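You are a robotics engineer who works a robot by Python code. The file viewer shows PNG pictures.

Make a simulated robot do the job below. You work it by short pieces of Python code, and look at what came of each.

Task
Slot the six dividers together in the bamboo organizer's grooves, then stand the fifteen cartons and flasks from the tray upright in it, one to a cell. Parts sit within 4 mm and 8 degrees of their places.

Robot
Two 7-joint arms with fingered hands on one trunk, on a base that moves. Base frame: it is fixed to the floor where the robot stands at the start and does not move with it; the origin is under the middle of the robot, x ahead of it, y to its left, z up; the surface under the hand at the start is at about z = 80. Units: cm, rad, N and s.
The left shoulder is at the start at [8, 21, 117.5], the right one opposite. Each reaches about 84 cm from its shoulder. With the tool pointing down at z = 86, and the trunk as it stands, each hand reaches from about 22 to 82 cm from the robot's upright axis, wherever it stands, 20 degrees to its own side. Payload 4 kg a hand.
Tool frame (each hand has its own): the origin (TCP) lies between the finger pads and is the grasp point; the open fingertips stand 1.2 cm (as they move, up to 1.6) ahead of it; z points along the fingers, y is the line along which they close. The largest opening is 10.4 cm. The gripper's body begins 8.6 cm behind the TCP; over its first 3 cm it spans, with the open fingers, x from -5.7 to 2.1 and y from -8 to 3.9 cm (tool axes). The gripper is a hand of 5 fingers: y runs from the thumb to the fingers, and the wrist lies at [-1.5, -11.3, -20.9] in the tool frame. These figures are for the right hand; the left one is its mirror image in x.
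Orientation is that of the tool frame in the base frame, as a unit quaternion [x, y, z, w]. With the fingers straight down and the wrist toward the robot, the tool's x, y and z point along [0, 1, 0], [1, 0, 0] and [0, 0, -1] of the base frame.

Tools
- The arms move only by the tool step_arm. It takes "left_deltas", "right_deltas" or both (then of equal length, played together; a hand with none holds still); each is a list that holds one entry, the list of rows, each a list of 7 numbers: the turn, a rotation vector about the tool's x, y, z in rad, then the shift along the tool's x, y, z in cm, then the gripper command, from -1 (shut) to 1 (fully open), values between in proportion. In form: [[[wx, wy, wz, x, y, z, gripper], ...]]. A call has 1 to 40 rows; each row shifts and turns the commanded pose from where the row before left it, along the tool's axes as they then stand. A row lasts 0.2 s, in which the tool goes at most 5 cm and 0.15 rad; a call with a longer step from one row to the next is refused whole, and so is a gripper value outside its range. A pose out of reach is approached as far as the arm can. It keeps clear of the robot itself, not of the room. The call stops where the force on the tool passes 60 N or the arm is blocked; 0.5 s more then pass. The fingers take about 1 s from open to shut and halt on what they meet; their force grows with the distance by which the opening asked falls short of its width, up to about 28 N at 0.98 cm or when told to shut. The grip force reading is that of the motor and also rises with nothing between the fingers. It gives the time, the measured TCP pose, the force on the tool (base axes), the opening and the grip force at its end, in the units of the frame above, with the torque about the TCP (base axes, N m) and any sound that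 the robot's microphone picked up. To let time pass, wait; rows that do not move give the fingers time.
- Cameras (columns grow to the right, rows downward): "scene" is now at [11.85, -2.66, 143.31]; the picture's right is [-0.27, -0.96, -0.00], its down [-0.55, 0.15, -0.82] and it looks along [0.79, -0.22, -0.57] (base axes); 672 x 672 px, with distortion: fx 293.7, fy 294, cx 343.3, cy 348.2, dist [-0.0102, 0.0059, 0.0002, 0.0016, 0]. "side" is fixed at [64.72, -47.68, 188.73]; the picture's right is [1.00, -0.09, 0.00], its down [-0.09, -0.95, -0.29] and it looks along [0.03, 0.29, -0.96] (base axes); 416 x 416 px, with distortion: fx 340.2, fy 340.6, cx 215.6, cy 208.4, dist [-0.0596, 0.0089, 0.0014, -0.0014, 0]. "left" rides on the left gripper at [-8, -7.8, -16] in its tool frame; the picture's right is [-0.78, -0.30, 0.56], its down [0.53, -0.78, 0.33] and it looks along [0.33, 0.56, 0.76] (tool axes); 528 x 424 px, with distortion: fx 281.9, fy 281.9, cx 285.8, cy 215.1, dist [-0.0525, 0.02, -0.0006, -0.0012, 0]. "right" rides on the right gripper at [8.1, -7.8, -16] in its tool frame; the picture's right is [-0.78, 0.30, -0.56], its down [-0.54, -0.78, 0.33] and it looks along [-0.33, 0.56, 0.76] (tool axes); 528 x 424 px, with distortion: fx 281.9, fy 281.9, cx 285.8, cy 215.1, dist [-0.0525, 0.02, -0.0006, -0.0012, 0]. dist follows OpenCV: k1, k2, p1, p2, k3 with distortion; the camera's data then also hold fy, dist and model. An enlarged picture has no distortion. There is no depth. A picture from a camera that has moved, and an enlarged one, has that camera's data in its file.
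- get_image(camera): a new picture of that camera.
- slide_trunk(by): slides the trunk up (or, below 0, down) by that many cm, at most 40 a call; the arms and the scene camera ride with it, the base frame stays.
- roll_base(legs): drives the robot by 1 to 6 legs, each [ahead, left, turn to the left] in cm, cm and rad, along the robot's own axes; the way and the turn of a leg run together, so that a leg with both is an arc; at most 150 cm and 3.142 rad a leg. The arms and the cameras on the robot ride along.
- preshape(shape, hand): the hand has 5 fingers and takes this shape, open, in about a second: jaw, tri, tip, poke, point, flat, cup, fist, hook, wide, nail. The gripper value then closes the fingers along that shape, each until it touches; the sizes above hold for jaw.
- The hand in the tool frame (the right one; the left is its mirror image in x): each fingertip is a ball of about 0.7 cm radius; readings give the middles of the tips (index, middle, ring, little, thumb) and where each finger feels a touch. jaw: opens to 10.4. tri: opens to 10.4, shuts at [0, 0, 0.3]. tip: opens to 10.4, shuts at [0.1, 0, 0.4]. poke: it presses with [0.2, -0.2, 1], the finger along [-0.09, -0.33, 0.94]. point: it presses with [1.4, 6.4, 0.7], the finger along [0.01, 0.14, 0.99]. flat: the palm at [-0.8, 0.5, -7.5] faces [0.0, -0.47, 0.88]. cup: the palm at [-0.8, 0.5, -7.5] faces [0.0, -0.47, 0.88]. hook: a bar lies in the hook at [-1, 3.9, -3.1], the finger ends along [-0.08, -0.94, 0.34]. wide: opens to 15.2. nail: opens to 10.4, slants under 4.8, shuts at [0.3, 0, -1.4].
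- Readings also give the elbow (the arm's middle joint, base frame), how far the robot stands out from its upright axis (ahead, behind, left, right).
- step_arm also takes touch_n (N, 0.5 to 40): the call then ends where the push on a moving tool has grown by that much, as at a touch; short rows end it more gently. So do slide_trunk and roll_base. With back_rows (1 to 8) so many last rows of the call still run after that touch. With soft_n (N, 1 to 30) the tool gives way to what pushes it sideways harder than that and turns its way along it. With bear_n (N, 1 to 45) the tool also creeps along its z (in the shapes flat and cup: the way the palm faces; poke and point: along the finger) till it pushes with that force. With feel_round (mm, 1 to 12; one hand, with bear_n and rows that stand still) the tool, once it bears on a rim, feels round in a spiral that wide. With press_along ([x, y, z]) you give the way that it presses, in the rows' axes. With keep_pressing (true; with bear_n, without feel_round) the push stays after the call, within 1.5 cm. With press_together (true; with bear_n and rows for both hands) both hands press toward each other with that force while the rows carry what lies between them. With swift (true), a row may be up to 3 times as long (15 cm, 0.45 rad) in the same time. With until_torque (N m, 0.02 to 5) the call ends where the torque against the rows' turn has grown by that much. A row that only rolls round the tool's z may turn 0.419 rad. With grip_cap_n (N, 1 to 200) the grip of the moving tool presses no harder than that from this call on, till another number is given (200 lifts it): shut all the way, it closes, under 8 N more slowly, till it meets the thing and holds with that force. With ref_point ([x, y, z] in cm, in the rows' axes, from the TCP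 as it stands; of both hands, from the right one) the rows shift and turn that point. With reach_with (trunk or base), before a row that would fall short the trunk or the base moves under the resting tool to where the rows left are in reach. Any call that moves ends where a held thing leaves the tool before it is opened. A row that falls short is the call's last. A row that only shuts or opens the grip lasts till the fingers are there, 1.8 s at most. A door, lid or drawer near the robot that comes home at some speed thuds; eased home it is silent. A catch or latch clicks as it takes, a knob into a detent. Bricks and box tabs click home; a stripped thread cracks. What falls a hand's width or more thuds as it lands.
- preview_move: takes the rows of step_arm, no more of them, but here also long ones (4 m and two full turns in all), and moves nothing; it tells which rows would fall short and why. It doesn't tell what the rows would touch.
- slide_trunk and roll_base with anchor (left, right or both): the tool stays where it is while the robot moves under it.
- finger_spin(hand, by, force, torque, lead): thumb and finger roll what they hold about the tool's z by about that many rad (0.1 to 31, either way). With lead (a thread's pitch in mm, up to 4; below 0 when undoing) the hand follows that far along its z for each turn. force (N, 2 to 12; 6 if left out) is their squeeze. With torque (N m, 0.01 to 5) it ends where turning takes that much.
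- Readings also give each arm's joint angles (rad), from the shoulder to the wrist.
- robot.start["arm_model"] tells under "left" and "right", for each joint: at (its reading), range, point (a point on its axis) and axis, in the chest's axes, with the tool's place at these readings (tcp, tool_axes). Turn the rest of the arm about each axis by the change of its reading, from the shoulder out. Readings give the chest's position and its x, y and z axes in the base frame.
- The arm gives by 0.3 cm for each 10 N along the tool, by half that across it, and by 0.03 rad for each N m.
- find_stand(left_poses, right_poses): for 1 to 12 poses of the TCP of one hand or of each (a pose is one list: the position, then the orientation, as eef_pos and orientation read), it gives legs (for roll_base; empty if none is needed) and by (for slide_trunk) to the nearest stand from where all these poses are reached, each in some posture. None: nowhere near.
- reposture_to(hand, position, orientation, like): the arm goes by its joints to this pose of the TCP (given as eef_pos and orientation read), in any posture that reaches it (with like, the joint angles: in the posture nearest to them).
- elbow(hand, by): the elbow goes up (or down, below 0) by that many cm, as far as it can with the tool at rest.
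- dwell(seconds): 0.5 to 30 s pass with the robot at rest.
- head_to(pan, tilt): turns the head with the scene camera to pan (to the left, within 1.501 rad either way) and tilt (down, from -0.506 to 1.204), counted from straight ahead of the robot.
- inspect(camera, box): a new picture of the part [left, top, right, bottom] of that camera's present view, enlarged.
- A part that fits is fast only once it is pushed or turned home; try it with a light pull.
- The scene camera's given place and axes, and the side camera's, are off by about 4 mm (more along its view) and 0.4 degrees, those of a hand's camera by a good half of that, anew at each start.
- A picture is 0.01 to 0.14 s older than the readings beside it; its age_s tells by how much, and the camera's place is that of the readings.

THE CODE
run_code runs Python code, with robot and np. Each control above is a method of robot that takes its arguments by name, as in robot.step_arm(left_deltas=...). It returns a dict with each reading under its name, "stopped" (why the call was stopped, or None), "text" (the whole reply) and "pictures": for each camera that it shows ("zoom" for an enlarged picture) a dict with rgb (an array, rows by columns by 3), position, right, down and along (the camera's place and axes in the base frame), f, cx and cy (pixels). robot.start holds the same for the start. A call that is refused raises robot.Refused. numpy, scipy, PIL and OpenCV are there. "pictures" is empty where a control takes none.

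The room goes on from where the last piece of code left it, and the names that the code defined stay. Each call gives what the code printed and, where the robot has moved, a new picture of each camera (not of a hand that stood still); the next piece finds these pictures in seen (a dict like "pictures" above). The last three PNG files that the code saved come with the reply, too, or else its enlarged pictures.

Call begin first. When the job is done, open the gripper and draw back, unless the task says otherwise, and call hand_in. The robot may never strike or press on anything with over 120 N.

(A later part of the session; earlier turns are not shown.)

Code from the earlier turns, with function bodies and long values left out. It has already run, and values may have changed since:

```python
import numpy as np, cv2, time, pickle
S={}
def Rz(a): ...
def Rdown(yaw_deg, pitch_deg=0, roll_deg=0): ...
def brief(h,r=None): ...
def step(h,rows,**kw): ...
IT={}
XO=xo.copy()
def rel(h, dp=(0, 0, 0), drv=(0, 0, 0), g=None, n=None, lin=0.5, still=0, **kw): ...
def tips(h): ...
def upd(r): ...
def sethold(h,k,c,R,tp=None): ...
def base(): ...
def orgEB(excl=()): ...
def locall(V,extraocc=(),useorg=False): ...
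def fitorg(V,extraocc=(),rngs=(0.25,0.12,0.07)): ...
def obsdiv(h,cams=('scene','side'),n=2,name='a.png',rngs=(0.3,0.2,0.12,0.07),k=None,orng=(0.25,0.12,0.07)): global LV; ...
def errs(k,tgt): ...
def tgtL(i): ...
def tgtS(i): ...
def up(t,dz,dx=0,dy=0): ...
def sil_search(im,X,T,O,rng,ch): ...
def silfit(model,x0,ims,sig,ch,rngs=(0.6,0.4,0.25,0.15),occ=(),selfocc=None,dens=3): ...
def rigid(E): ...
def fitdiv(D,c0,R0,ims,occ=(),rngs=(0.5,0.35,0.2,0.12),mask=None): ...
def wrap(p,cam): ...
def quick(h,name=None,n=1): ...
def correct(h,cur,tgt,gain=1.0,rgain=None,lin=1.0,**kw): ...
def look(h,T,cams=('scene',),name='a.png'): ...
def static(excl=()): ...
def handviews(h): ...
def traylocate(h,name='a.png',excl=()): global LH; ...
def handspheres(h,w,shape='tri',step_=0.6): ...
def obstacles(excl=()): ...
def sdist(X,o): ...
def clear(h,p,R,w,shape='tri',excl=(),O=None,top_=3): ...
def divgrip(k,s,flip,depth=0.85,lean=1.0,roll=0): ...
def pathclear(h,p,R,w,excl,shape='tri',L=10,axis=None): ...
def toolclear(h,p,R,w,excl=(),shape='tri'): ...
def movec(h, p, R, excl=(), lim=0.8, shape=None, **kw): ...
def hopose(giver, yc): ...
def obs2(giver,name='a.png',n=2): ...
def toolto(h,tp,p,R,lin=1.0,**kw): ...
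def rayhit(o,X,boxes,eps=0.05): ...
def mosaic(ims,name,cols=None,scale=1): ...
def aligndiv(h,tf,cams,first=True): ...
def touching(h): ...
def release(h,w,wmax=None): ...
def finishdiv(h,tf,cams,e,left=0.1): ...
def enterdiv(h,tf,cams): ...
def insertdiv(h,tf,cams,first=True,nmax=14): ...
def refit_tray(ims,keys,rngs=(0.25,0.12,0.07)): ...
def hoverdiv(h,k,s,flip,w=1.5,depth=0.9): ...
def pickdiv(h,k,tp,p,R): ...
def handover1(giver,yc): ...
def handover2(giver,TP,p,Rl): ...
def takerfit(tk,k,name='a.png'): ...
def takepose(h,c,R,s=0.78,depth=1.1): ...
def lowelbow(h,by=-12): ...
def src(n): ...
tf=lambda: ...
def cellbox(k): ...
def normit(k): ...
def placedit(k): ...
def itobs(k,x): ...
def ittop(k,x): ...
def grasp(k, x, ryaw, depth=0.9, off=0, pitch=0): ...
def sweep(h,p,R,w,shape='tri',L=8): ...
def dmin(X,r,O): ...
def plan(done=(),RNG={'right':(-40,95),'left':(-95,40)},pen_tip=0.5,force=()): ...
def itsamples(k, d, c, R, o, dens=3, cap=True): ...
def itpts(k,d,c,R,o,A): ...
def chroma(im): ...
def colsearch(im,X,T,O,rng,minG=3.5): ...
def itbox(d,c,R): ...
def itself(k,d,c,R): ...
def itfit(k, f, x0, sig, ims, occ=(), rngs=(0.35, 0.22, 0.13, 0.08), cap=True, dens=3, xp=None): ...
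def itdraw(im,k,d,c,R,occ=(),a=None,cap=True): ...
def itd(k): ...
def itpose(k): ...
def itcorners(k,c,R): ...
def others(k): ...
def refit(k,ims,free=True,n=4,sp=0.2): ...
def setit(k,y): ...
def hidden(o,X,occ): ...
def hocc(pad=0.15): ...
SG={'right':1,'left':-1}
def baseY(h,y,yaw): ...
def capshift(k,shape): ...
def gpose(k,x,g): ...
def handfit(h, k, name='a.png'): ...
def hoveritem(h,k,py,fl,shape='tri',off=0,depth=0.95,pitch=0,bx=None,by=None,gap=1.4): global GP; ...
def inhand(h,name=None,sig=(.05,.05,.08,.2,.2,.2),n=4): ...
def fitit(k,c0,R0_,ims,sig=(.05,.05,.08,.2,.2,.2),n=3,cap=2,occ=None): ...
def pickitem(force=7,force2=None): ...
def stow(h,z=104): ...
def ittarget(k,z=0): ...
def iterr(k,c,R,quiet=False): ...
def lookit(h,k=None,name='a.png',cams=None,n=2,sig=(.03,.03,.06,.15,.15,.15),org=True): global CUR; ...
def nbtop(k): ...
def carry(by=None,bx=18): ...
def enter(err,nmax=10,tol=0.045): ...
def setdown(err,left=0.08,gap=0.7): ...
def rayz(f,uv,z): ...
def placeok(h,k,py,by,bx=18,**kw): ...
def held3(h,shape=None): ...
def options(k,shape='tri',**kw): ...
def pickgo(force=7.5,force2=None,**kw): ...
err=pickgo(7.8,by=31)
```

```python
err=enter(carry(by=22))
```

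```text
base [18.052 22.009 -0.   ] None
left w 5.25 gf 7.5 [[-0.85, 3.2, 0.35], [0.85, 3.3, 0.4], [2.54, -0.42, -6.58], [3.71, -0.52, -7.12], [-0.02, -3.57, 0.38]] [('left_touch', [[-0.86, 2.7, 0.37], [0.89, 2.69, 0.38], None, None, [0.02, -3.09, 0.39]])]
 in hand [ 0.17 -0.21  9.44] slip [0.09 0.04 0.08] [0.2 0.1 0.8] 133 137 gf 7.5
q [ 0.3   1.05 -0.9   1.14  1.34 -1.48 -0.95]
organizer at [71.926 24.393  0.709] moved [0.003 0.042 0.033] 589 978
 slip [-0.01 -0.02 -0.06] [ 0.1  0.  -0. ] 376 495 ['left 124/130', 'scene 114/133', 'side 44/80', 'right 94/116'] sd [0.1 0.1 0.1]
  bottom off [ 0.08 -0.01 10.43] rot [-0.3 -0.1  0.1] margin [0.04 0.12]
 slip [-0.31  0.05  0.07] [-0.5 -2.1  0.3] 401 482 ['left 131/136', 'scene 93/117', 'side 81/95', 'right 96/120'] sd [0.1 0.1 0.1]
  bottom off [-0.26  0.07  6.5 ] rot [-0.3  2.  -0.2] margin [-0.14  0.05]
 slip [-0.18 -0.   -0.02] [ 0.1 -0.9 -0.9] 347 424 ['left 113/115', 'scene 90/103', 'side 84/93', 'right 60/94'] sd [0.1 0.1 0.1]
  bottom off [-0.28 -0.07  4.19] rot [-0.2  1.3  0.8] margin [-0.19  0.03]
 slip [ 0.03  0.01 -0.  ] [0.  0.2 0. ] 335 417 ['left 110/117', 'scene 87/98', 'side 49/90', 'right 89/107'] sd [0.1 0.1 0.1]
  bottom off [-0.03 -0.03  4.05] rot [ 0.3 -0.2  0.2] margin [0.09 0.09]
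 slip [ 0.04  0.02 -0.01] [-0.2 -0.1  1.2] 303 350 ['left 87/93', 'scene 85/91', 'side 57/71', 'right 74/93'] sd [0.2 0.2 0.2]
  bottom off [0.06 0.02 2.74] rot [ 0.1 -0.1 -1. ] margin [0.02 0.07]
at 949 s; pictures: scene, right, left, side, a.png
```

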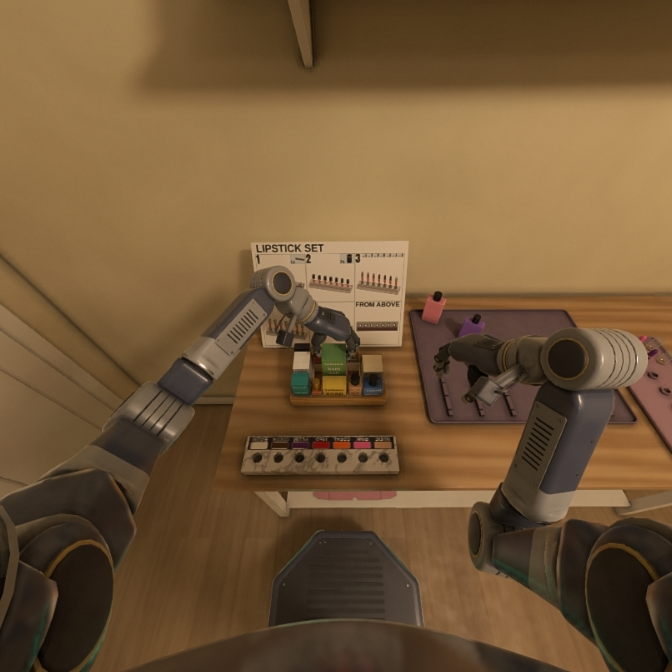

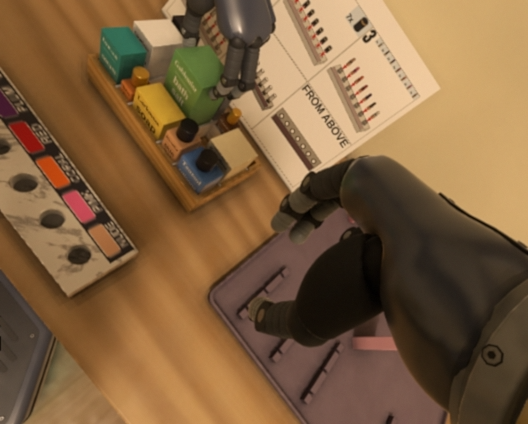

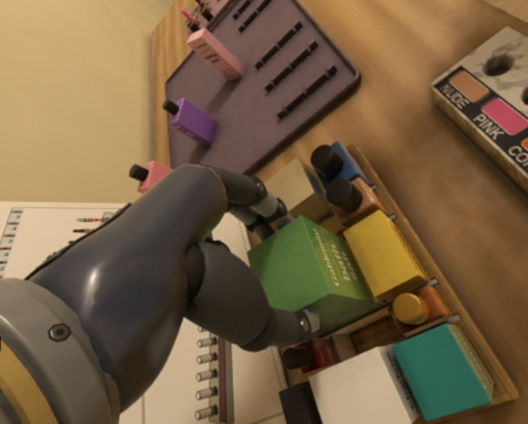

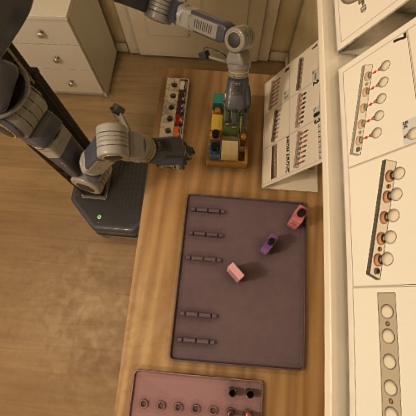

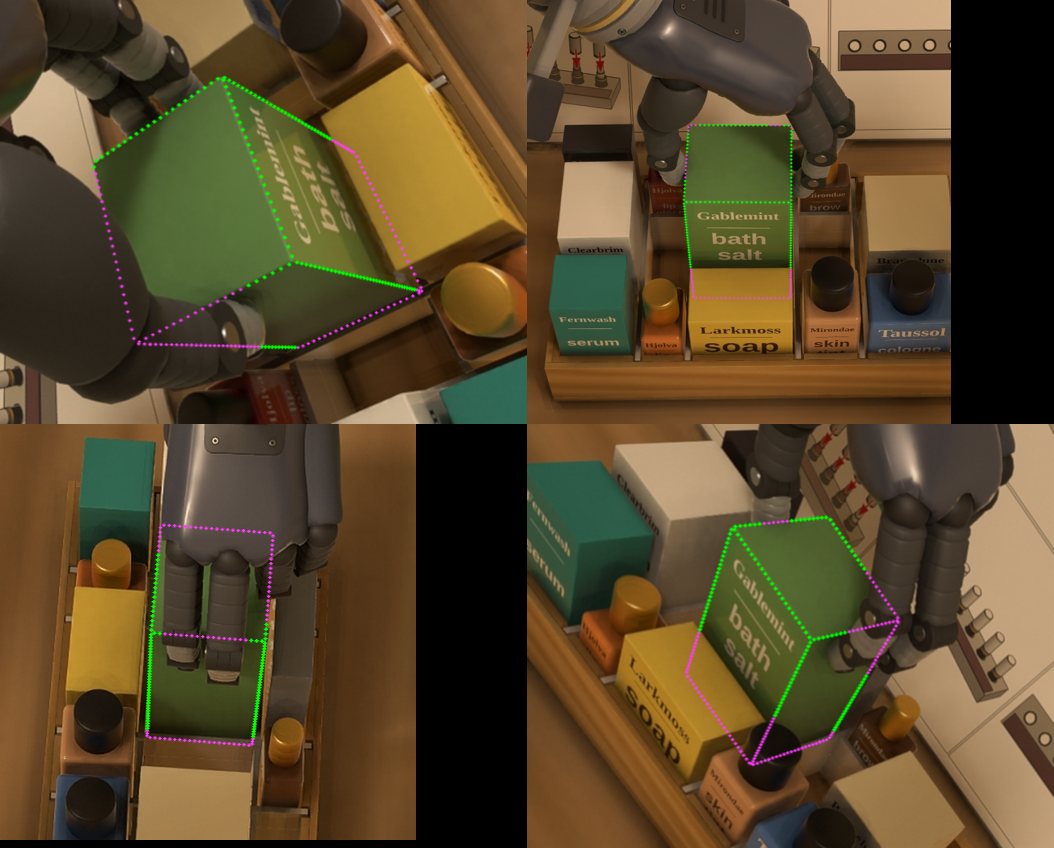

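```python
setdown(err)
stow('left')
options('purple',shape='tip');options('purple',shape='tri',depth=0.75);options('rose');options('pink')
```

```text
left p [72.636 25.094 90.22 ] yaw -88.6 z [ 0.035 -0.005 -0.999] F [0.5, -0.1, -1.5] w 5.24 gf 7.6 stop None 
left w 6.63 gf 0.0 [[-0.88, 3.92, 0.43], [0.85, 4.01, 0.36], [2.52, -0.86, -5.64], [3.59, -0.88, -6.23], [0.03, -4.11, 0.3]] []
left p [72.455 25.144 93.51 ] yaw -88.6 z [ 0.035 -0.005 -0.999] F [-0.2, 0.2, 0.4] w 6.63 gf 0.0 stop None 
 fit 281 326 ['left 86/88', 'scene 79/85', 'side 49/67', 'right 67/85']
  bottom off [-0.03  0.04  0.06] rot [ 0.1 -0.5  0.3] margin [0.08 0.08]
purple left -90 0 pick yaw -31 (6.89, 'rose', 'little') (-0.97, 'green', 'index')
purple left -75 0 pick yaw -16 (6.57, 'rose', 'little') (-0.97, 'green', 'index')
purple left -60 0 pick yaw -1 (6.68, 'rose', 'little') (-0.97, 'green', 'index')
purple left -45 0 pick yaw 14 (6.9, 'rose', 'ring') (-0.67, 'green', 'index')
purple left -30 0 pick yaw 29 (6.68, 'rose', 'index') (-0.39, 'green', 'index')
purple left -15 0 pick yaw 44 (6.31, 'rose', 'index') (0.18, 'green', 'index')
purple left 30 180 pick yaw -91 (7.19, 'rose', 'thumb') (-0.29, 'green', 'thumb')
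purple left 45 180 pick yaw -76 (7.9, 'rose', 'thumb') (-0.67, 'green', 'thumb')
purple right -45 0 pick yaw 14 (6.91, 'rose', 'index') (-0.56, 'green', 'index')
purple right -30 0 pick yaw 29 (6.43, 'rose', 'index') (-0.15, 'white', 'thumb')
purple right -15 0 pick yaw 44 (6.22, 'rose', 'index') (0.34, 'white', 'thumb')
purple right 0 0 pick yaw 59 (6.31, 'rose', 'index') (0.81, 'redcap', 'index')
purple right 15 0 pick yaw 74 (6.69, 'rose', 'index') (0.31, 'white', 'index')
purple right 30 0 pick yaw 89 (6.9, 'rose', 'ring') (-0.2, 'white', 'index')
purple right 90 180 pick yaw -31 (8.55, 'table', 'index') (-1.02, 'green', 'thumb')
purple left -90 0 pick yaw -31 (7.03, 'rose', 'little') (-0.87, 'green', 'middle')
purple left -75 0 pick yaw -16 (6.74, 'rose', 'little') (-0.97, 'green', 'index')
purple left -60 0 pick yaw -1 (6.8, 'rose', 'middle') (-1.01, 'green', 'index')
purple left -45 0 pick yaw 14 (6.13, 'rose', 'middle') (-0.91, 'green', 'index')
purple left -30 0 pick yaw 29 (5.69, 'rose', 'middle') (-0.77, 'green', 'index')
purple left -15 0 pick yaw 44 (5.64, 'rose', 'middle') (-0.42, 'green', 'index')
purple left 30 180 pick yaw -91 (7.19, 'rose', 'thumb') (-0.69, 'white', 'middle')
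purple left 45 180 pick yaw -76 (7.9, 'rose', 'thumb') (-0.74, 'white', 'middle')
purple right -45 0 pick yaw 14 (6.55, 'rose', 'index') (-0.91, 'green', 'middle')
purple right -30 0 pick yaw 29 (6.28, 'rose', 'index') (-0.87, 'green', 'middle')
purple right -15 0 pick yaw 44 (6.0, 'rose', 'middle') (-0.52, 'green', 'middle')
purple right 0 0 pick yaw 59 (5.64, 'rose', 'middle') (0.1, 'green', 'middle')
purple right 15 0 pick yaw 74 (5.7, 'rose', 'middle') (-0.34, 'white', 'index')
purple right 30 0 pick yaw 89 (6.15, 'rose', 'middle') (-0.69, 'white', 'index')
purple right 90 180 pick yaw -31 (8.28, 'rose', 'index') (-1.13, 'green', 'thumb')
rose left -90 0 pick yaw -26 (3.37, 'backwall', 'middle') (-0.72, 'green', 'thumb')
rose left -75 0 pick yaw -11 (3.21, 'backwall', 'middle') (-0.72, 'green', 'thumb')
rose left -60 0 pick yaw 4 (3.38, 'backwall', 'middle') (-0.62, 'green', 'thumb')
rose left -45 0 pick yaw 19 (3.78, 'card', 'little') (-0.26, 'green', 'thumb')
rose left -30 0 pick yaw 34 (3.68, 'card', 'little') (0.22, 'green', 'thumb')
rose left 30 180 pick yaw -86 (-0.83, 'card', 'wrist') (-0.44, 'green', 'middle')
rose left 45 180 pick yaw -71 (0.71, 'card', 'wrist') (-0.66, 'green', 'middle')
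rose right -45 0 pick yaw 19 (3.25, 'backwall', 'middle') (-0.26, 'green', 'thumb')
rose right -30 0 pick yaw 34 (3.58, 'backwall', 'middle') (0.17, 'green', 'thumb')
rose right -15 0 pick yaw 49 (3.22, 'backwall', 'little') (0.72, 'green', 'thumb')
rose right 0 0 pick yaw 64 (3.06, 'backwall', 'little') (0.52, 'green', 'index')
rose right 15 0 pick yaw 79 (3.24, 'backwall', 'little') (0.02, 'green', 'index')
rose right 30 0 pick yaw 94 (2.26, 'backwall', 'wrist') (-0.38, 'green', 'index')
rose right 75 180 pick yaw -41 (1.95, 'card', 'cam') (-0.76, 'green', 'index')
rose right 90 180 pick yaw -26 (4.26, 'backwall', 'middle') (-0.62, 'green', 'index')
pink left -90 0 pick yaw -45 (8.51, 'purple', 'little') (0.77, 'browncap', 'thumb')
pink right 0 0 pick yaw 45 (6.82, 'purple', 'middle') (0.91, 'cream', 'thumb')
pink right 90 180 pick yaw -45 (8.78, 'table', 'index') (0.85, 'browncap', 'index')
at 957 s; pictures: scene, left, side, a.png
```

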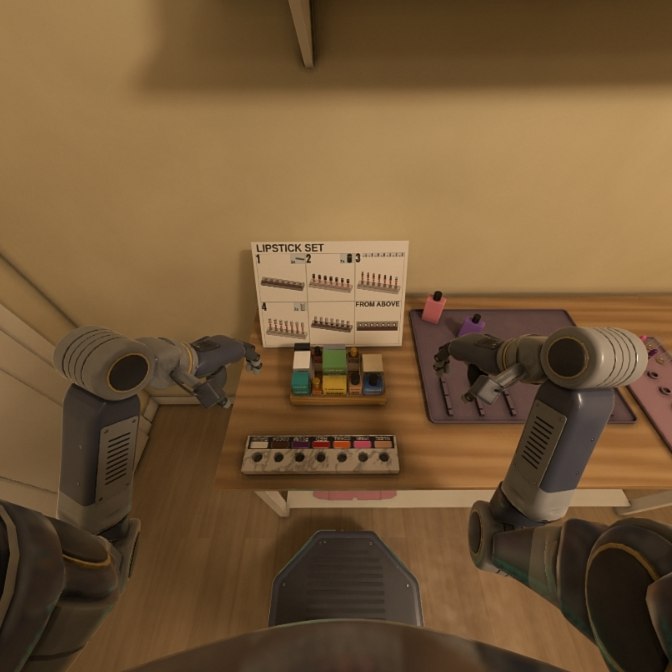

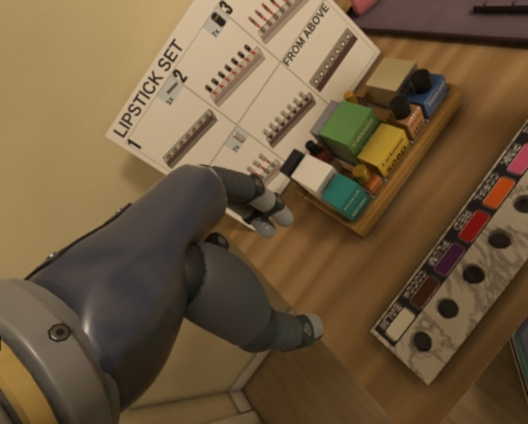

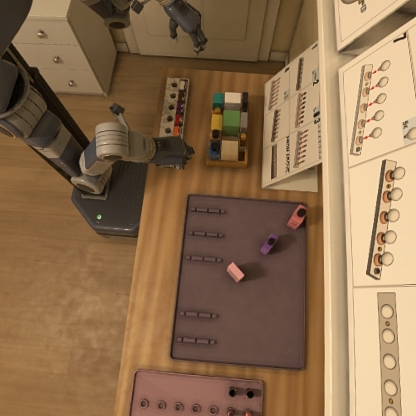

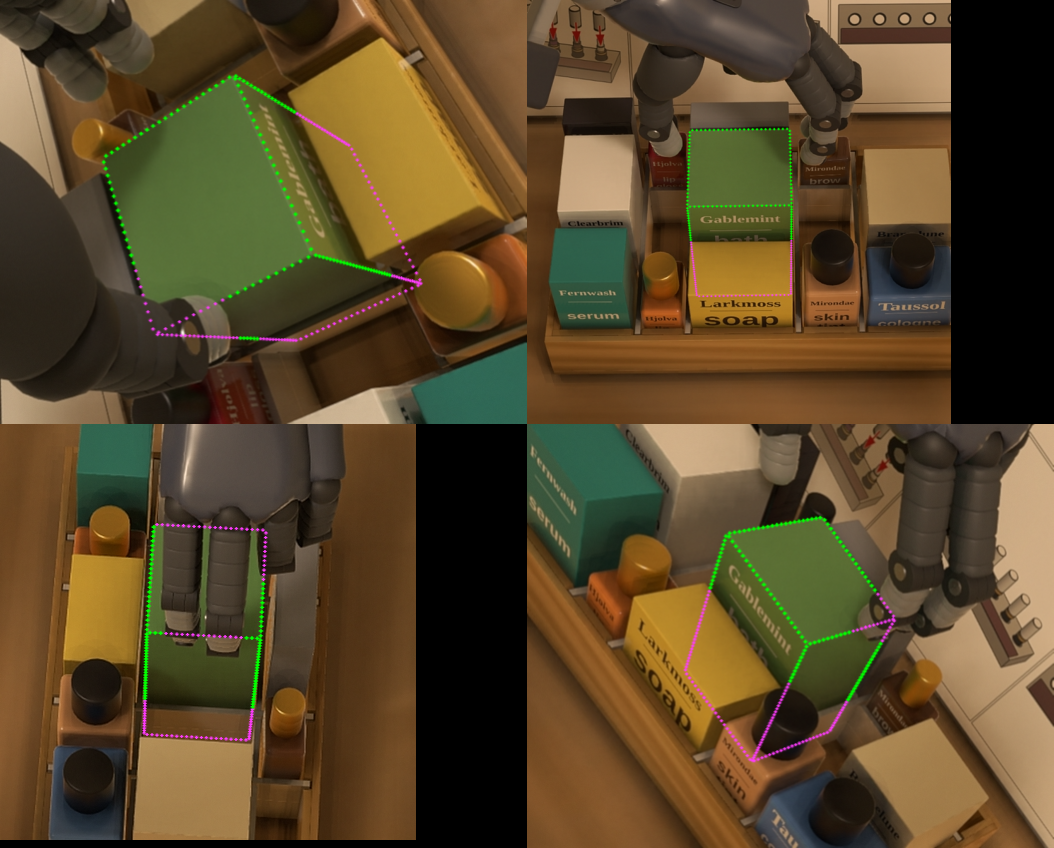

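```python
placeok('right','purple',0,38,shape='tip')
b=base();movec('left',[b[0]+38,b[1]+24,104],Rdown(-35),quiet=True)
hoveritem('right','purple',0,0,shape='tip',depth=0.95,bx=21,by=-6)
```

```text
purple right place: every row is in reach
pick yaw 59 clear [(6.26, 'rose', 'index'), (7.62, 'rosecap', 'index')] place [(0.81, 'redcap', 'index'), (0.88, 'black', 'index')]
base [21.301 -5.454  0.001] None
right w 2.93 gf 0.1 [[0.08, 2.29, 0.51], [-0.93, -0.35, -4.61], [-2.48, -0.66, -5.48], [-3.61, -0.87, -6.21], [0.02, -2.34, 0.28]] []
 seen off by [-0.06  0.08  0.12 -0.29] 92 93 sd [0.03 0.01 0.06 0.42]
 to go [-0.102 -0.126 -2.854] [ 0.026  0.088 -0.291] q [ 0.03  0.98 -0.18  0.7   0.68 -1.3  -0.99]
at 966 s; pictures: scene, right, left, side, a.png
```

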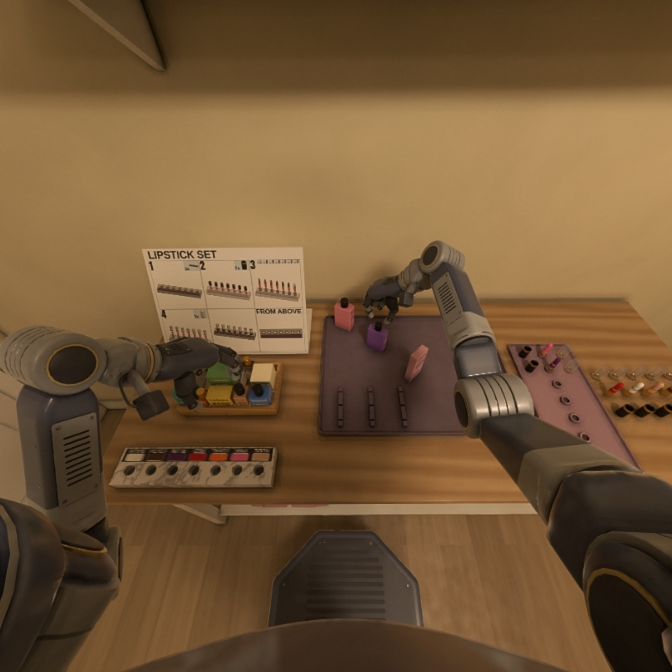

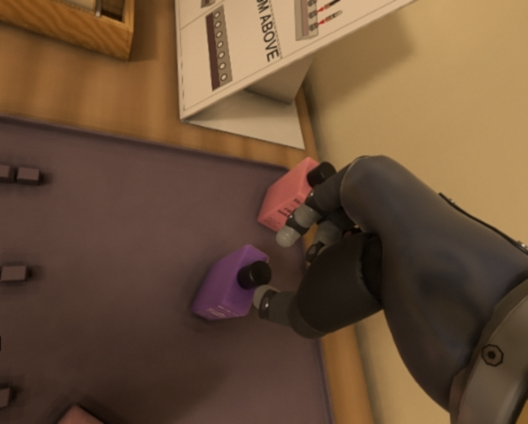

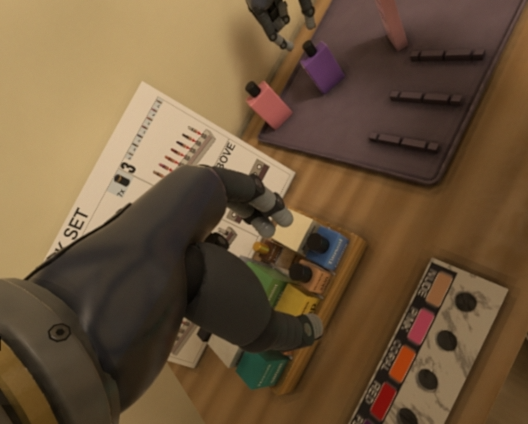

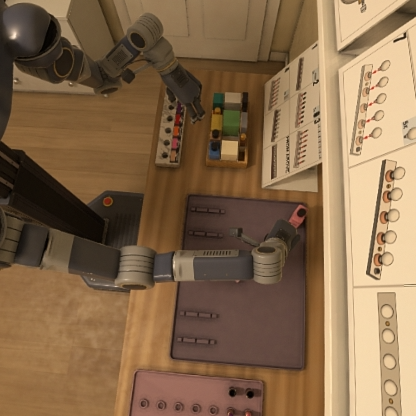

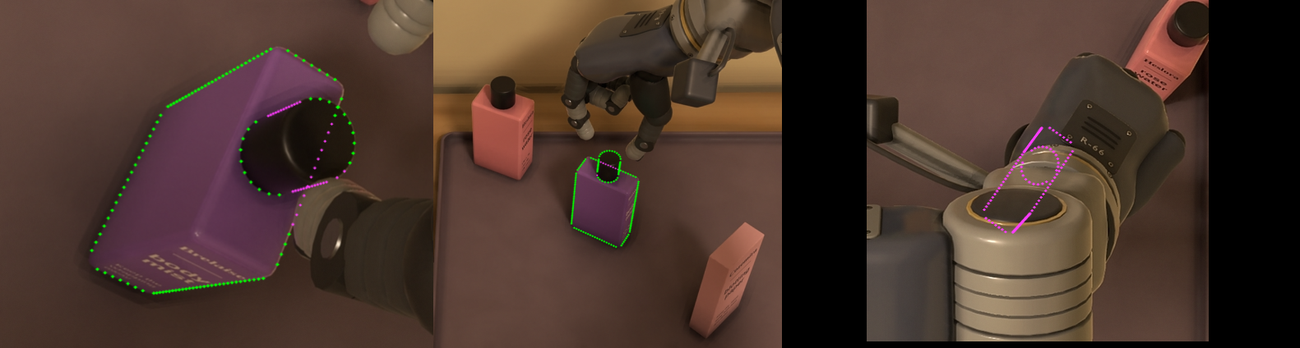

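```python
g=GP;h='right';k='purple'
p,R,w=gpose(k,g['x'],g)
toolto(h,g['tp'],p+[0,0,2.0],R,lin=2)
r=rel(h,[0,0,-2.0],n=1,touch_n=2.5);brief(h,r)
for it in range(3):
    x,tp=handfit(h,k,None);p,R,w=gpose(k,x,g);p=p-R[:,0]*0.04;d=R.T@(p-tp[0]);print('to go, tool axes',d.round(2))
    if np.abs(d[:2]).max()<0.06: break
    toolto(h,tp,p,R)
step(h,[[0]*6+[-1]]*5,grip_cap_n=7.8);tips(h)
sethold(h,k,np.array([x[0],x[1],x[5]]),Rz(np.radians(x[2])),tp)
inhand(h)
rel(h,[0,0,1.0],n=2);tips(h);inhand(h)
for i in range(3):
    upd(robot.dwell(seconds=2));print(S.get('right_mean force'));inhand(h,'a.png')
tips(h)
```

```text
right p [ 87.031 -14.447  90.53 ] yaw 59.0 z [-0.002  0.    -1.   ] F [0.1, 0.5, -0.8] w 2.93 gf 0.1 stop None 
 seen off by [-0.    0.15  0.07 -0.43] 81 81 sd [0.03 0.01 0.05 0.45]
to go, tool axes [-0.08 -0.04  0.02]
 seen off by [ 0.03  0.05  0.06 -0.32] 82 82 sd [0.03 0.01 0.05 0.45]
to go, tool axes [0.03 0.04 0.07]
right w 1.48 gf 8.1 [[0.04, 1.2, 0.39], [-0.92, -0.28, -5.59], [-2.5, -0.71, -6.42], [-3.62, -0.7, -6.98], [0.02, -1.56, 0.27]] [('right_touch', [[0.11, 0.89, 0.48], None, None, None, [-0.05, -1.09, 0.29]])]
 in hand [ 0.1  -0.08  9.74] slip [ 0.03 -0.12 -0.01] [ 0.1  0.1 -0.9] 82 82 gf 8.1
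right w 1.19 gf 8.3 [[0.07, 1.35, 0.49], [-0.9, -0.13, -5.87], [-2.48, -0.38, -6.56], [-3.61, -0.61, -7.0], [0.02, -1.56, 0.27]] [('right_touch', [[0.0, 0.88, 0.45], None, None, None, [-0.03, -1.07, 0.28]])]
 in hand [ 0.08 -0.31  9.76] slip [-0.02 -0.24  0.02] [ 1.4 -0.1  2.2] 80 80 gf 8.3
[-0.11, -0.02, -0.88]
 in hand [ 0.06 -0.31  9.76] slip [-0.02  0.    0.  ] [ 0.  -0.1 -0. ] 80 80 gf 8.1
[-0.04, -0.03, -0.75]
 in hand [ 0.06 -0.31  9.76] slip [0. 0. 0.] [-0.  0.  0.] 80 80 gf 7.5
[-0.06, 0.05, -0.72]
 in hand [ 0.06 -0.31  9.76] slip [-0. -0.  0.] [ 0. -0.  0.] 80 80 gf 7.7
right w 1.19 gf 7.7 [[0.07, 1.35, 0.49], [-0.9, -0.13, -5.87], [-2.48, -0.38, -6.56], [-3.61, -0.61, -7.0], [0.02, -1.56, 0.27]] [('right_touch', [[0.0, 0.88, 0.48], None, None, None, [-0.03, -1.12, 0.3]])]
at 977 s; pictures: scene, right, side, a.png
```

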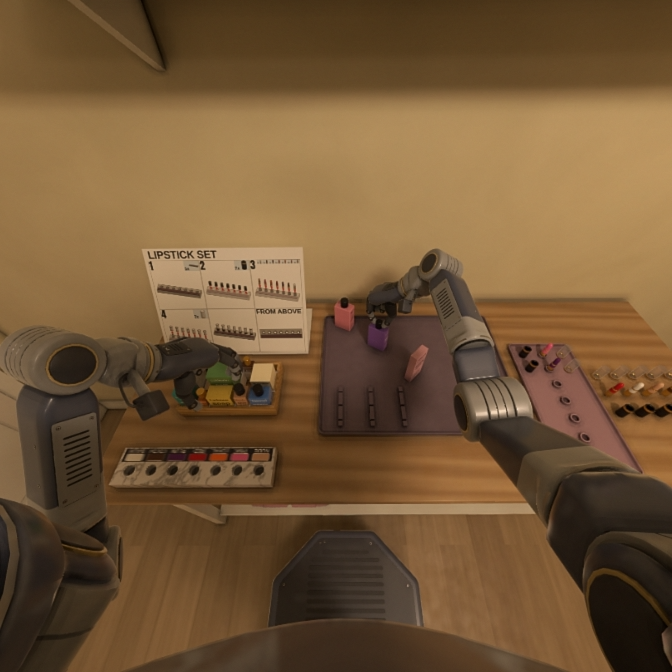

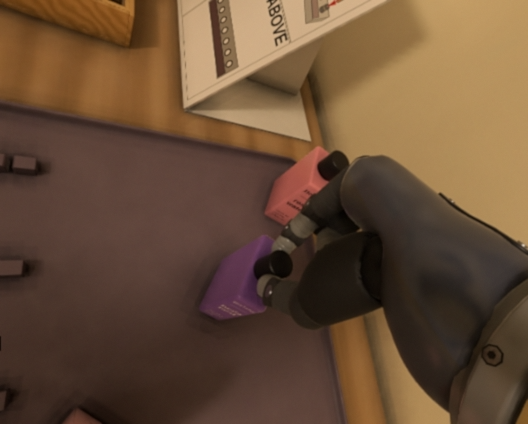

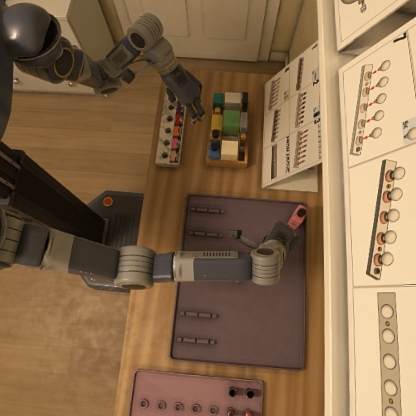

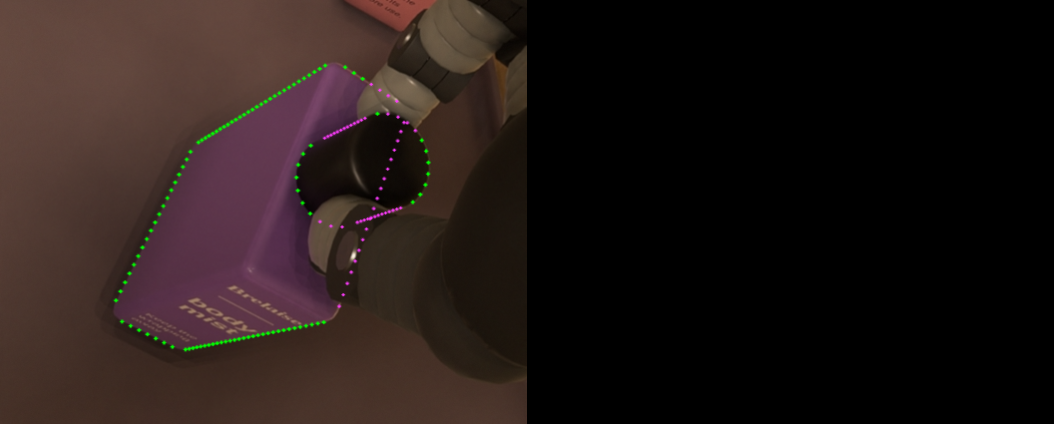

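```python
err=carry(by=42)
movec('left',[60,56,103],Rdown(-40),quiet=True)
err=lookit('right')
```

```text
base [17.94  41.648 -0.006] None
right w 1.31 gf 7.8 [[0.07, 1.31, 0.33], [-0.9, -0.13, -5.87], [-2.48, -0.38, -6.56], [-3.61, -0.61, -7.0], [0.14, -1.67, 0.34]] [('right_touch', [[0.15, 0.75, 0.38], None, None, None, [0.04, -1.04, 0.26]])]
 in hand [ 0.18 -0.02  9.76] slip [0.12 0.29 0.  ] [-2.1  0.5  0.8] 79 83 gf 7.8
q [-0.04  0.6  -0.22  1.69 -0.01 -1.66  0.21]
organizer at [71.916 24.325  0.68 ] moved [-0.025 -0.065  0.013] 468 821
 slip [-0.02  0.03  0.1 ] [0.  0.1 0.2] 200 238 ['right 81/81', 'scene 72/86', 'side 47/70'] sd [0.1 0.2 0.3]
  bottom off [ 0.21  0.03 10.92] rot [ 0.  -0.1 -0.4] margin [-0.09  0.08]
 slip [-0.03 -0.13  0.01] [1.1 0.  1.7] 253 337 ['right 81/90', 'scene 74/85', 'side 29/72', 'left 69/89'] sd [0.1 0.2 0.2]
  bottom off [ 0.11 -0.04 10.88] rot [-0.   1.  -2.1] margin [-0.01 -0.  ]
at 987 s; pictures: scene, right, left, side, a.png
```

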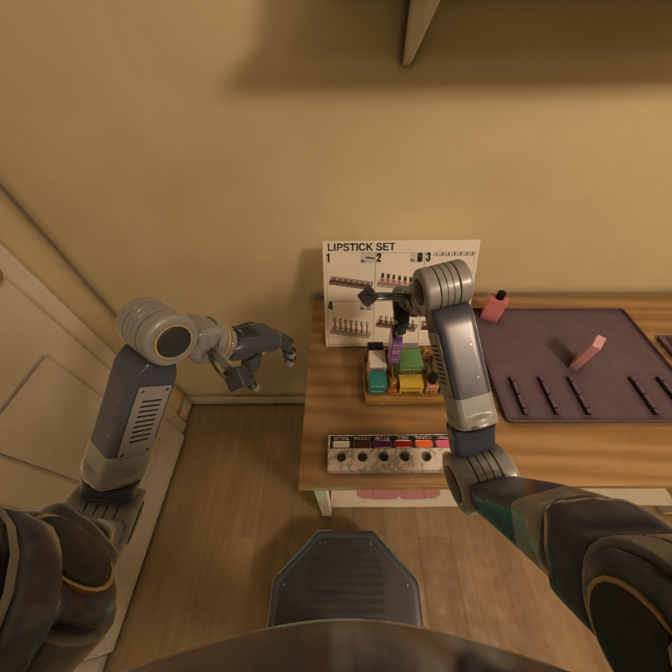

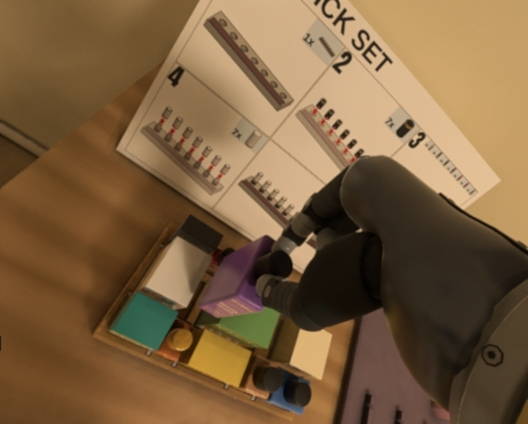

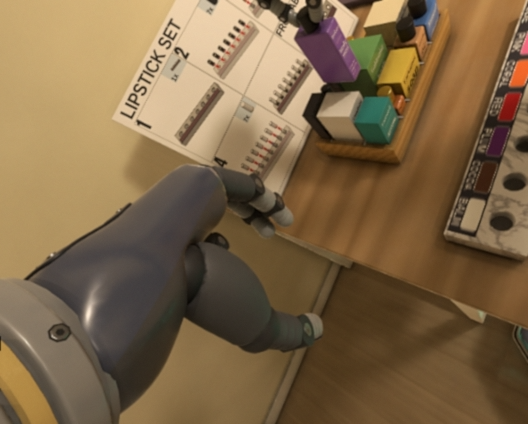

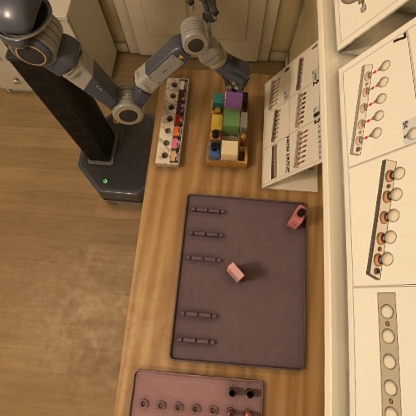

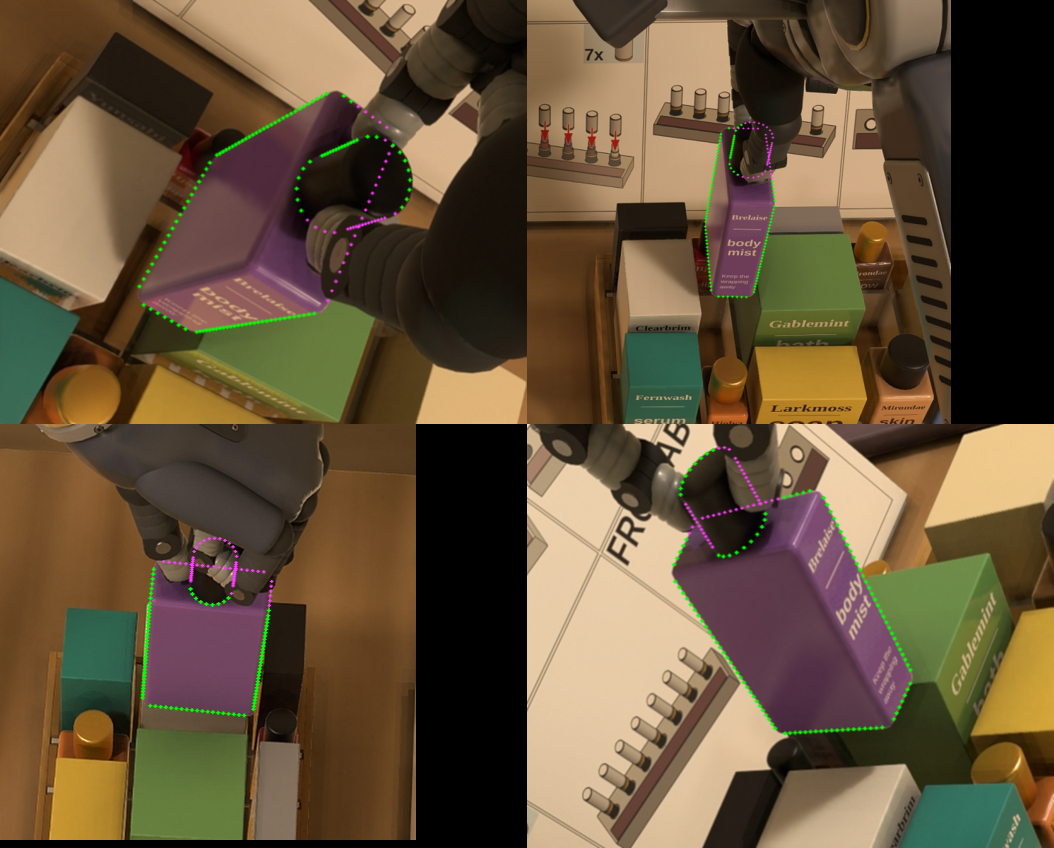

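```python
XO[:3]=[71.925,24.352,0.65]
t=open('lib37.py').read().replace("org=True","org=False");open('lib37.py','w').write(t);exec(t)
err=enter(lookit('right'))
```

```text
slip [ 0. -0.  0.] [0. 0. 0.] 261 337 ['right 84/90', 'scene 75/85', 'side 31/72', 'left 71/89'] sd [0.1 0.2 0.2]
  bottom off [ 0.1  -0.06 10.88] rot [-0.   1.1 -2.1] margin [-0.01 -0.03]
 slip [ 0.04 -0.03 -0.09] [ 0.1 -0.1  0.2] 253 332 ['right 73/87', 'scene 74/82', 'side 49/62', 'left 57/89'] sd [0.1 0.2 0.2]
  bottom off [-0.13 -0.01 10.74] rot [-0.1  0.  -0.2] margin [-0.    0.11]
 slip [-0.05  0.05  0.06] [-0.4  0.1 -1.6] 203 252 ['right 58/62', 'scene 65/73', 'side 23/48', 'left 57/66'] sd [0.2 0.2 0.3]
  bottom off [-0.06  0.07  6.7 ] rot [-0.1 -0.1  1.8] margin [ 0.04 -0.02]
 slip [-0.01  0.    0.  ] [ 0.  -0.1 -0.2] 154 196 ['right 49/53', 'scene 49/57', 'side 10/29', 'left 46/54'] sd [0.3 0.3 0.3]
  bottom off [0.08 0.08 4.13] rot [ 0.3 -0.   0.5] margin [0.04 0.03]
 slip [ 0.07  0.01 -0.01] [-0.3  0.3  0. ] 158 193 ['right 51/57', 'scene 43/54', 'side 17/27', 'left 47/54'] sd [0.3 0.3 0.3]
  bottom off [-0.01  0.02  4.04] rot [ 0.1 -0.2  0. ] margin [0.12 0.11]
 slip [-0.03 -0.03 -0.03] [ 0.2 -0.2 -0. ] 119 156 ['right 43/44', 'scene 34/47', 'side 13/19', 'left 29/43'] sd [0.4 0.4 0.4]
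  bottom off [-0.06 -0.    2.77] rot [-0.1  0.   0.1] margin [0.07 0.12]
at 992 s; pictures: scene, right, side, a.png
```

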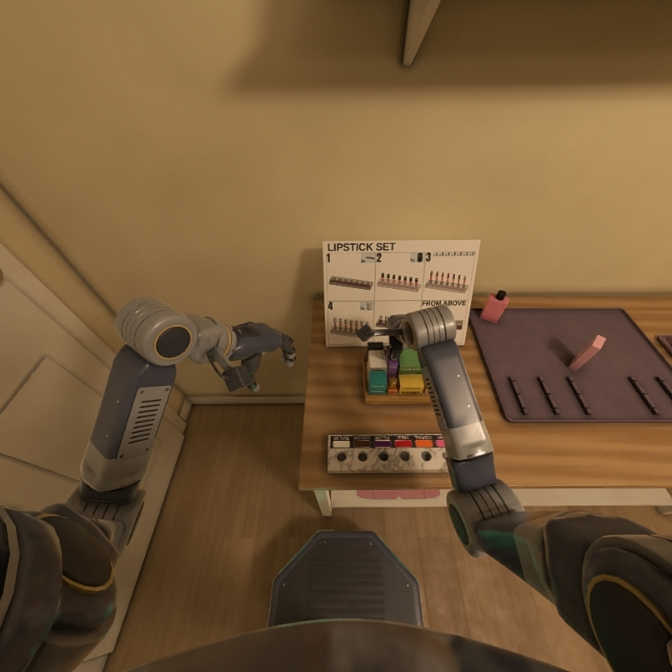

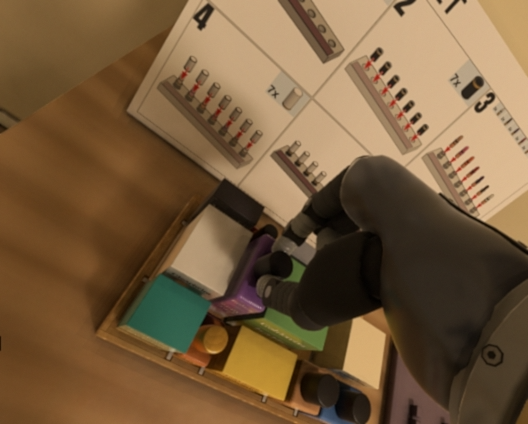

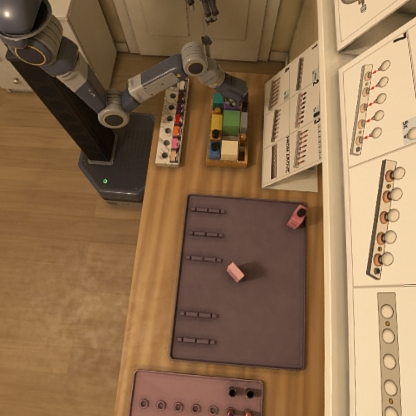

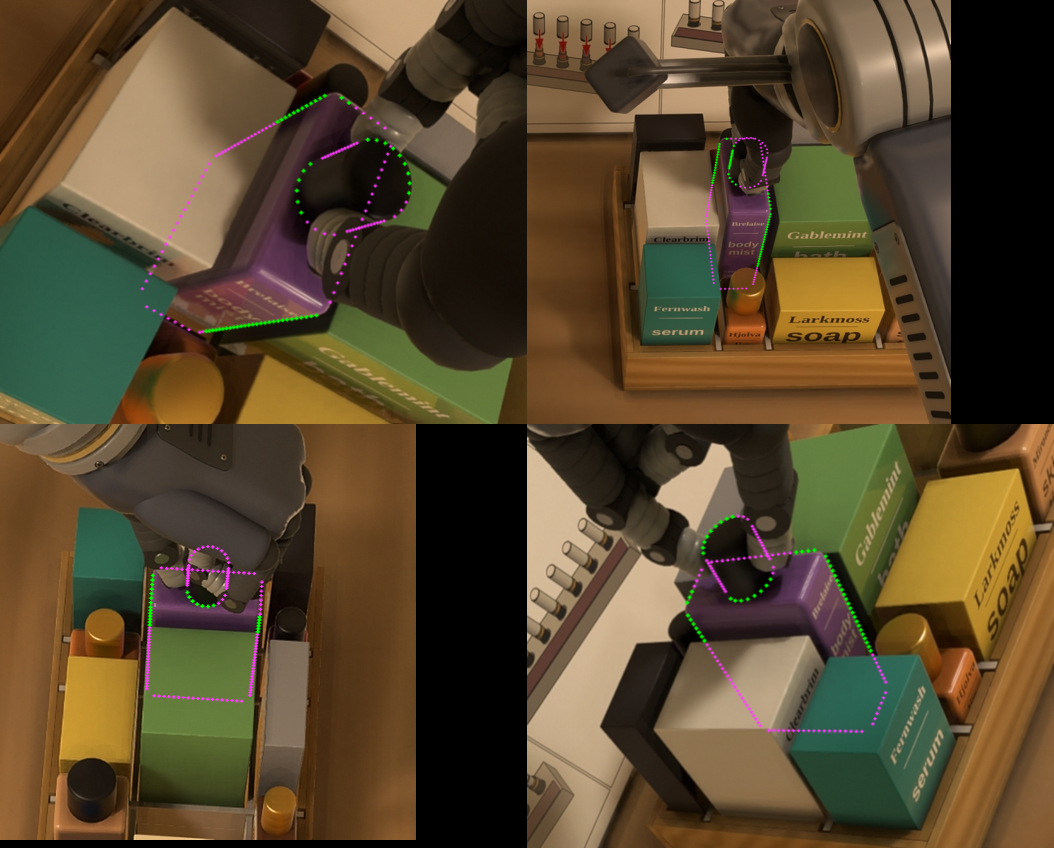

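```python
setdown(err)
stow('right');stow('left')
res=[]
for h in('left','right'):
 for shape in('tri','tip'):
  for py in range(-40,6,5):
   for pitch in(-20,-10,0,10,20):
    for roll in(-20,-10,0,10,20):
        if shape=='tri' and abs(roll)>10: continue
        g=dict(ryaw=py,depth=.95,off=0,pitch=pitch,shape=shape,roll=roll);p,R,w=gpose('rose',IT['rose'],g)
        wr=p+R@[-1.5*SG[h],-11.3,-20.9];dist=np.hypot(wr[0]-29.8,127.3-wr[2])
        if dist>58.8: continue
        c1=clear(h,p,R,w+1.3,shape,('rose',))[0];p,R,w=gpose('rose',placedit('rose'),g);c2=clear(h,p,R,w+.7,shape,('rose',))[0]
        res.append((min(c1[0],c2[0])-0.006*(abs(pitch)+abs(roll)),h,shape,py,pitch,roll,round(dist,1),c1,c2))
res.sort(key=lambda r:-r[0])
for sh in('tri','tip'):
    for r in [r for r in res if r[2]==sh][:7]: print(r[1:])
```

```text
right p [72.88  29.758 90.67 ] yaw 2.5 z [ 0.005 -0.009 -1.   ] F [-0.3, 0.2, -1.3] w 1.31 gf 7.4 stop None 
right w 2.17 gf 0.0 [[-0.04, 2.01, 0.52], [-0.78, -0.43, -4.67], [-2.45, -0.67, -5.6], [-3.66, -0.78, -6.14], [-0.12, -2.11, 0.31]] []
right p [72.779 29.811 93.89 ] yaw 2.5 z [ 0.005 -0.009 -1.   ] F [0.3, -0.2, 0.5] w 2.17 gf 0.0 stop None 
 fit 128 175 ['right 35/44', 'scene 36/54', 'side 28/35', 'left 29/36']
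  bottom off [ 0.09 -0.19  0.1 ] rot [-0.6  0.3  0.5] margin [ 0.03 -0.08]
('left', 'tri', -10, 0, -10, np.float64(57.5), (3.73, 'card', 'little'), (0.95, 'green', 'middle'))
('left', 'tri', -15, 0, -10, np.float64(57.0), (3.33, 'card', 'little'), (0.75, 'green', 'thumb'))
('left', 'tri', -5, 0, -10, np.float64(58.0), (4.14, 'card', 'little'), (0.74, 'green', 'middle'))
('left', 'tri', -15, -10, 0, np.float64(57.9), (5.05, 'card', 'little'), (0.73, 'green', 'thumb'))
('left', 'tri', -10, -10, -10, np.float64(56.3), (4.69, 'card', 'little'), (0.77, 'tancap', 'thumb'))
('left', 'tri', -5, -10, -10, np.float64(57.0), (5.02, 'card', 'little'), (0.72, 'tancap', 'thumb'))
('right', 'tri', -10, -10, -10, np.float64(58.3), (4.83, 'backwall', 'little'), (0.67, 'green', 'thumb'))
('left', 'tip', 0, 10, -20, np.float64(57.1), (2.81, 'card', 'ring'), (1.28, 'browncap', 'index'))
('left', 'tip', -5, 10, -20, np.float64(56.9), (2.45, 'card', 'palm-3.7'), (1.25, 'green', 'thumb'))
('left', 'tip', -5, 0, -10, np.float64(58.1), (4.05, 'card', 'little'), (1.08, 'tancap', 'thumb'))
('left', 'tip', 0, 0, -10, np.float64(58.7), (4.42, 'card', 'ring'), (1.06, 'tancap', 'thumb'))
('left', 'tip', -5, 0, -20, np.float64(55.6), (3.61, 'card', 'little'), (1.08, 'green', 'thumb'))
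('left', 'tip', 5, 0, -20, np.float64(56.6), (4.34, 'card', 'middle'), (1.07, 'tancap', 'thumb'))
('left', 'tip', 5, 10, -20, np.float64(57.4), (3.05, 'card', 'middle'), (1.12, 'green', 'index'))
at 1002 s; pictures: scene, right, left, side, a.png
```

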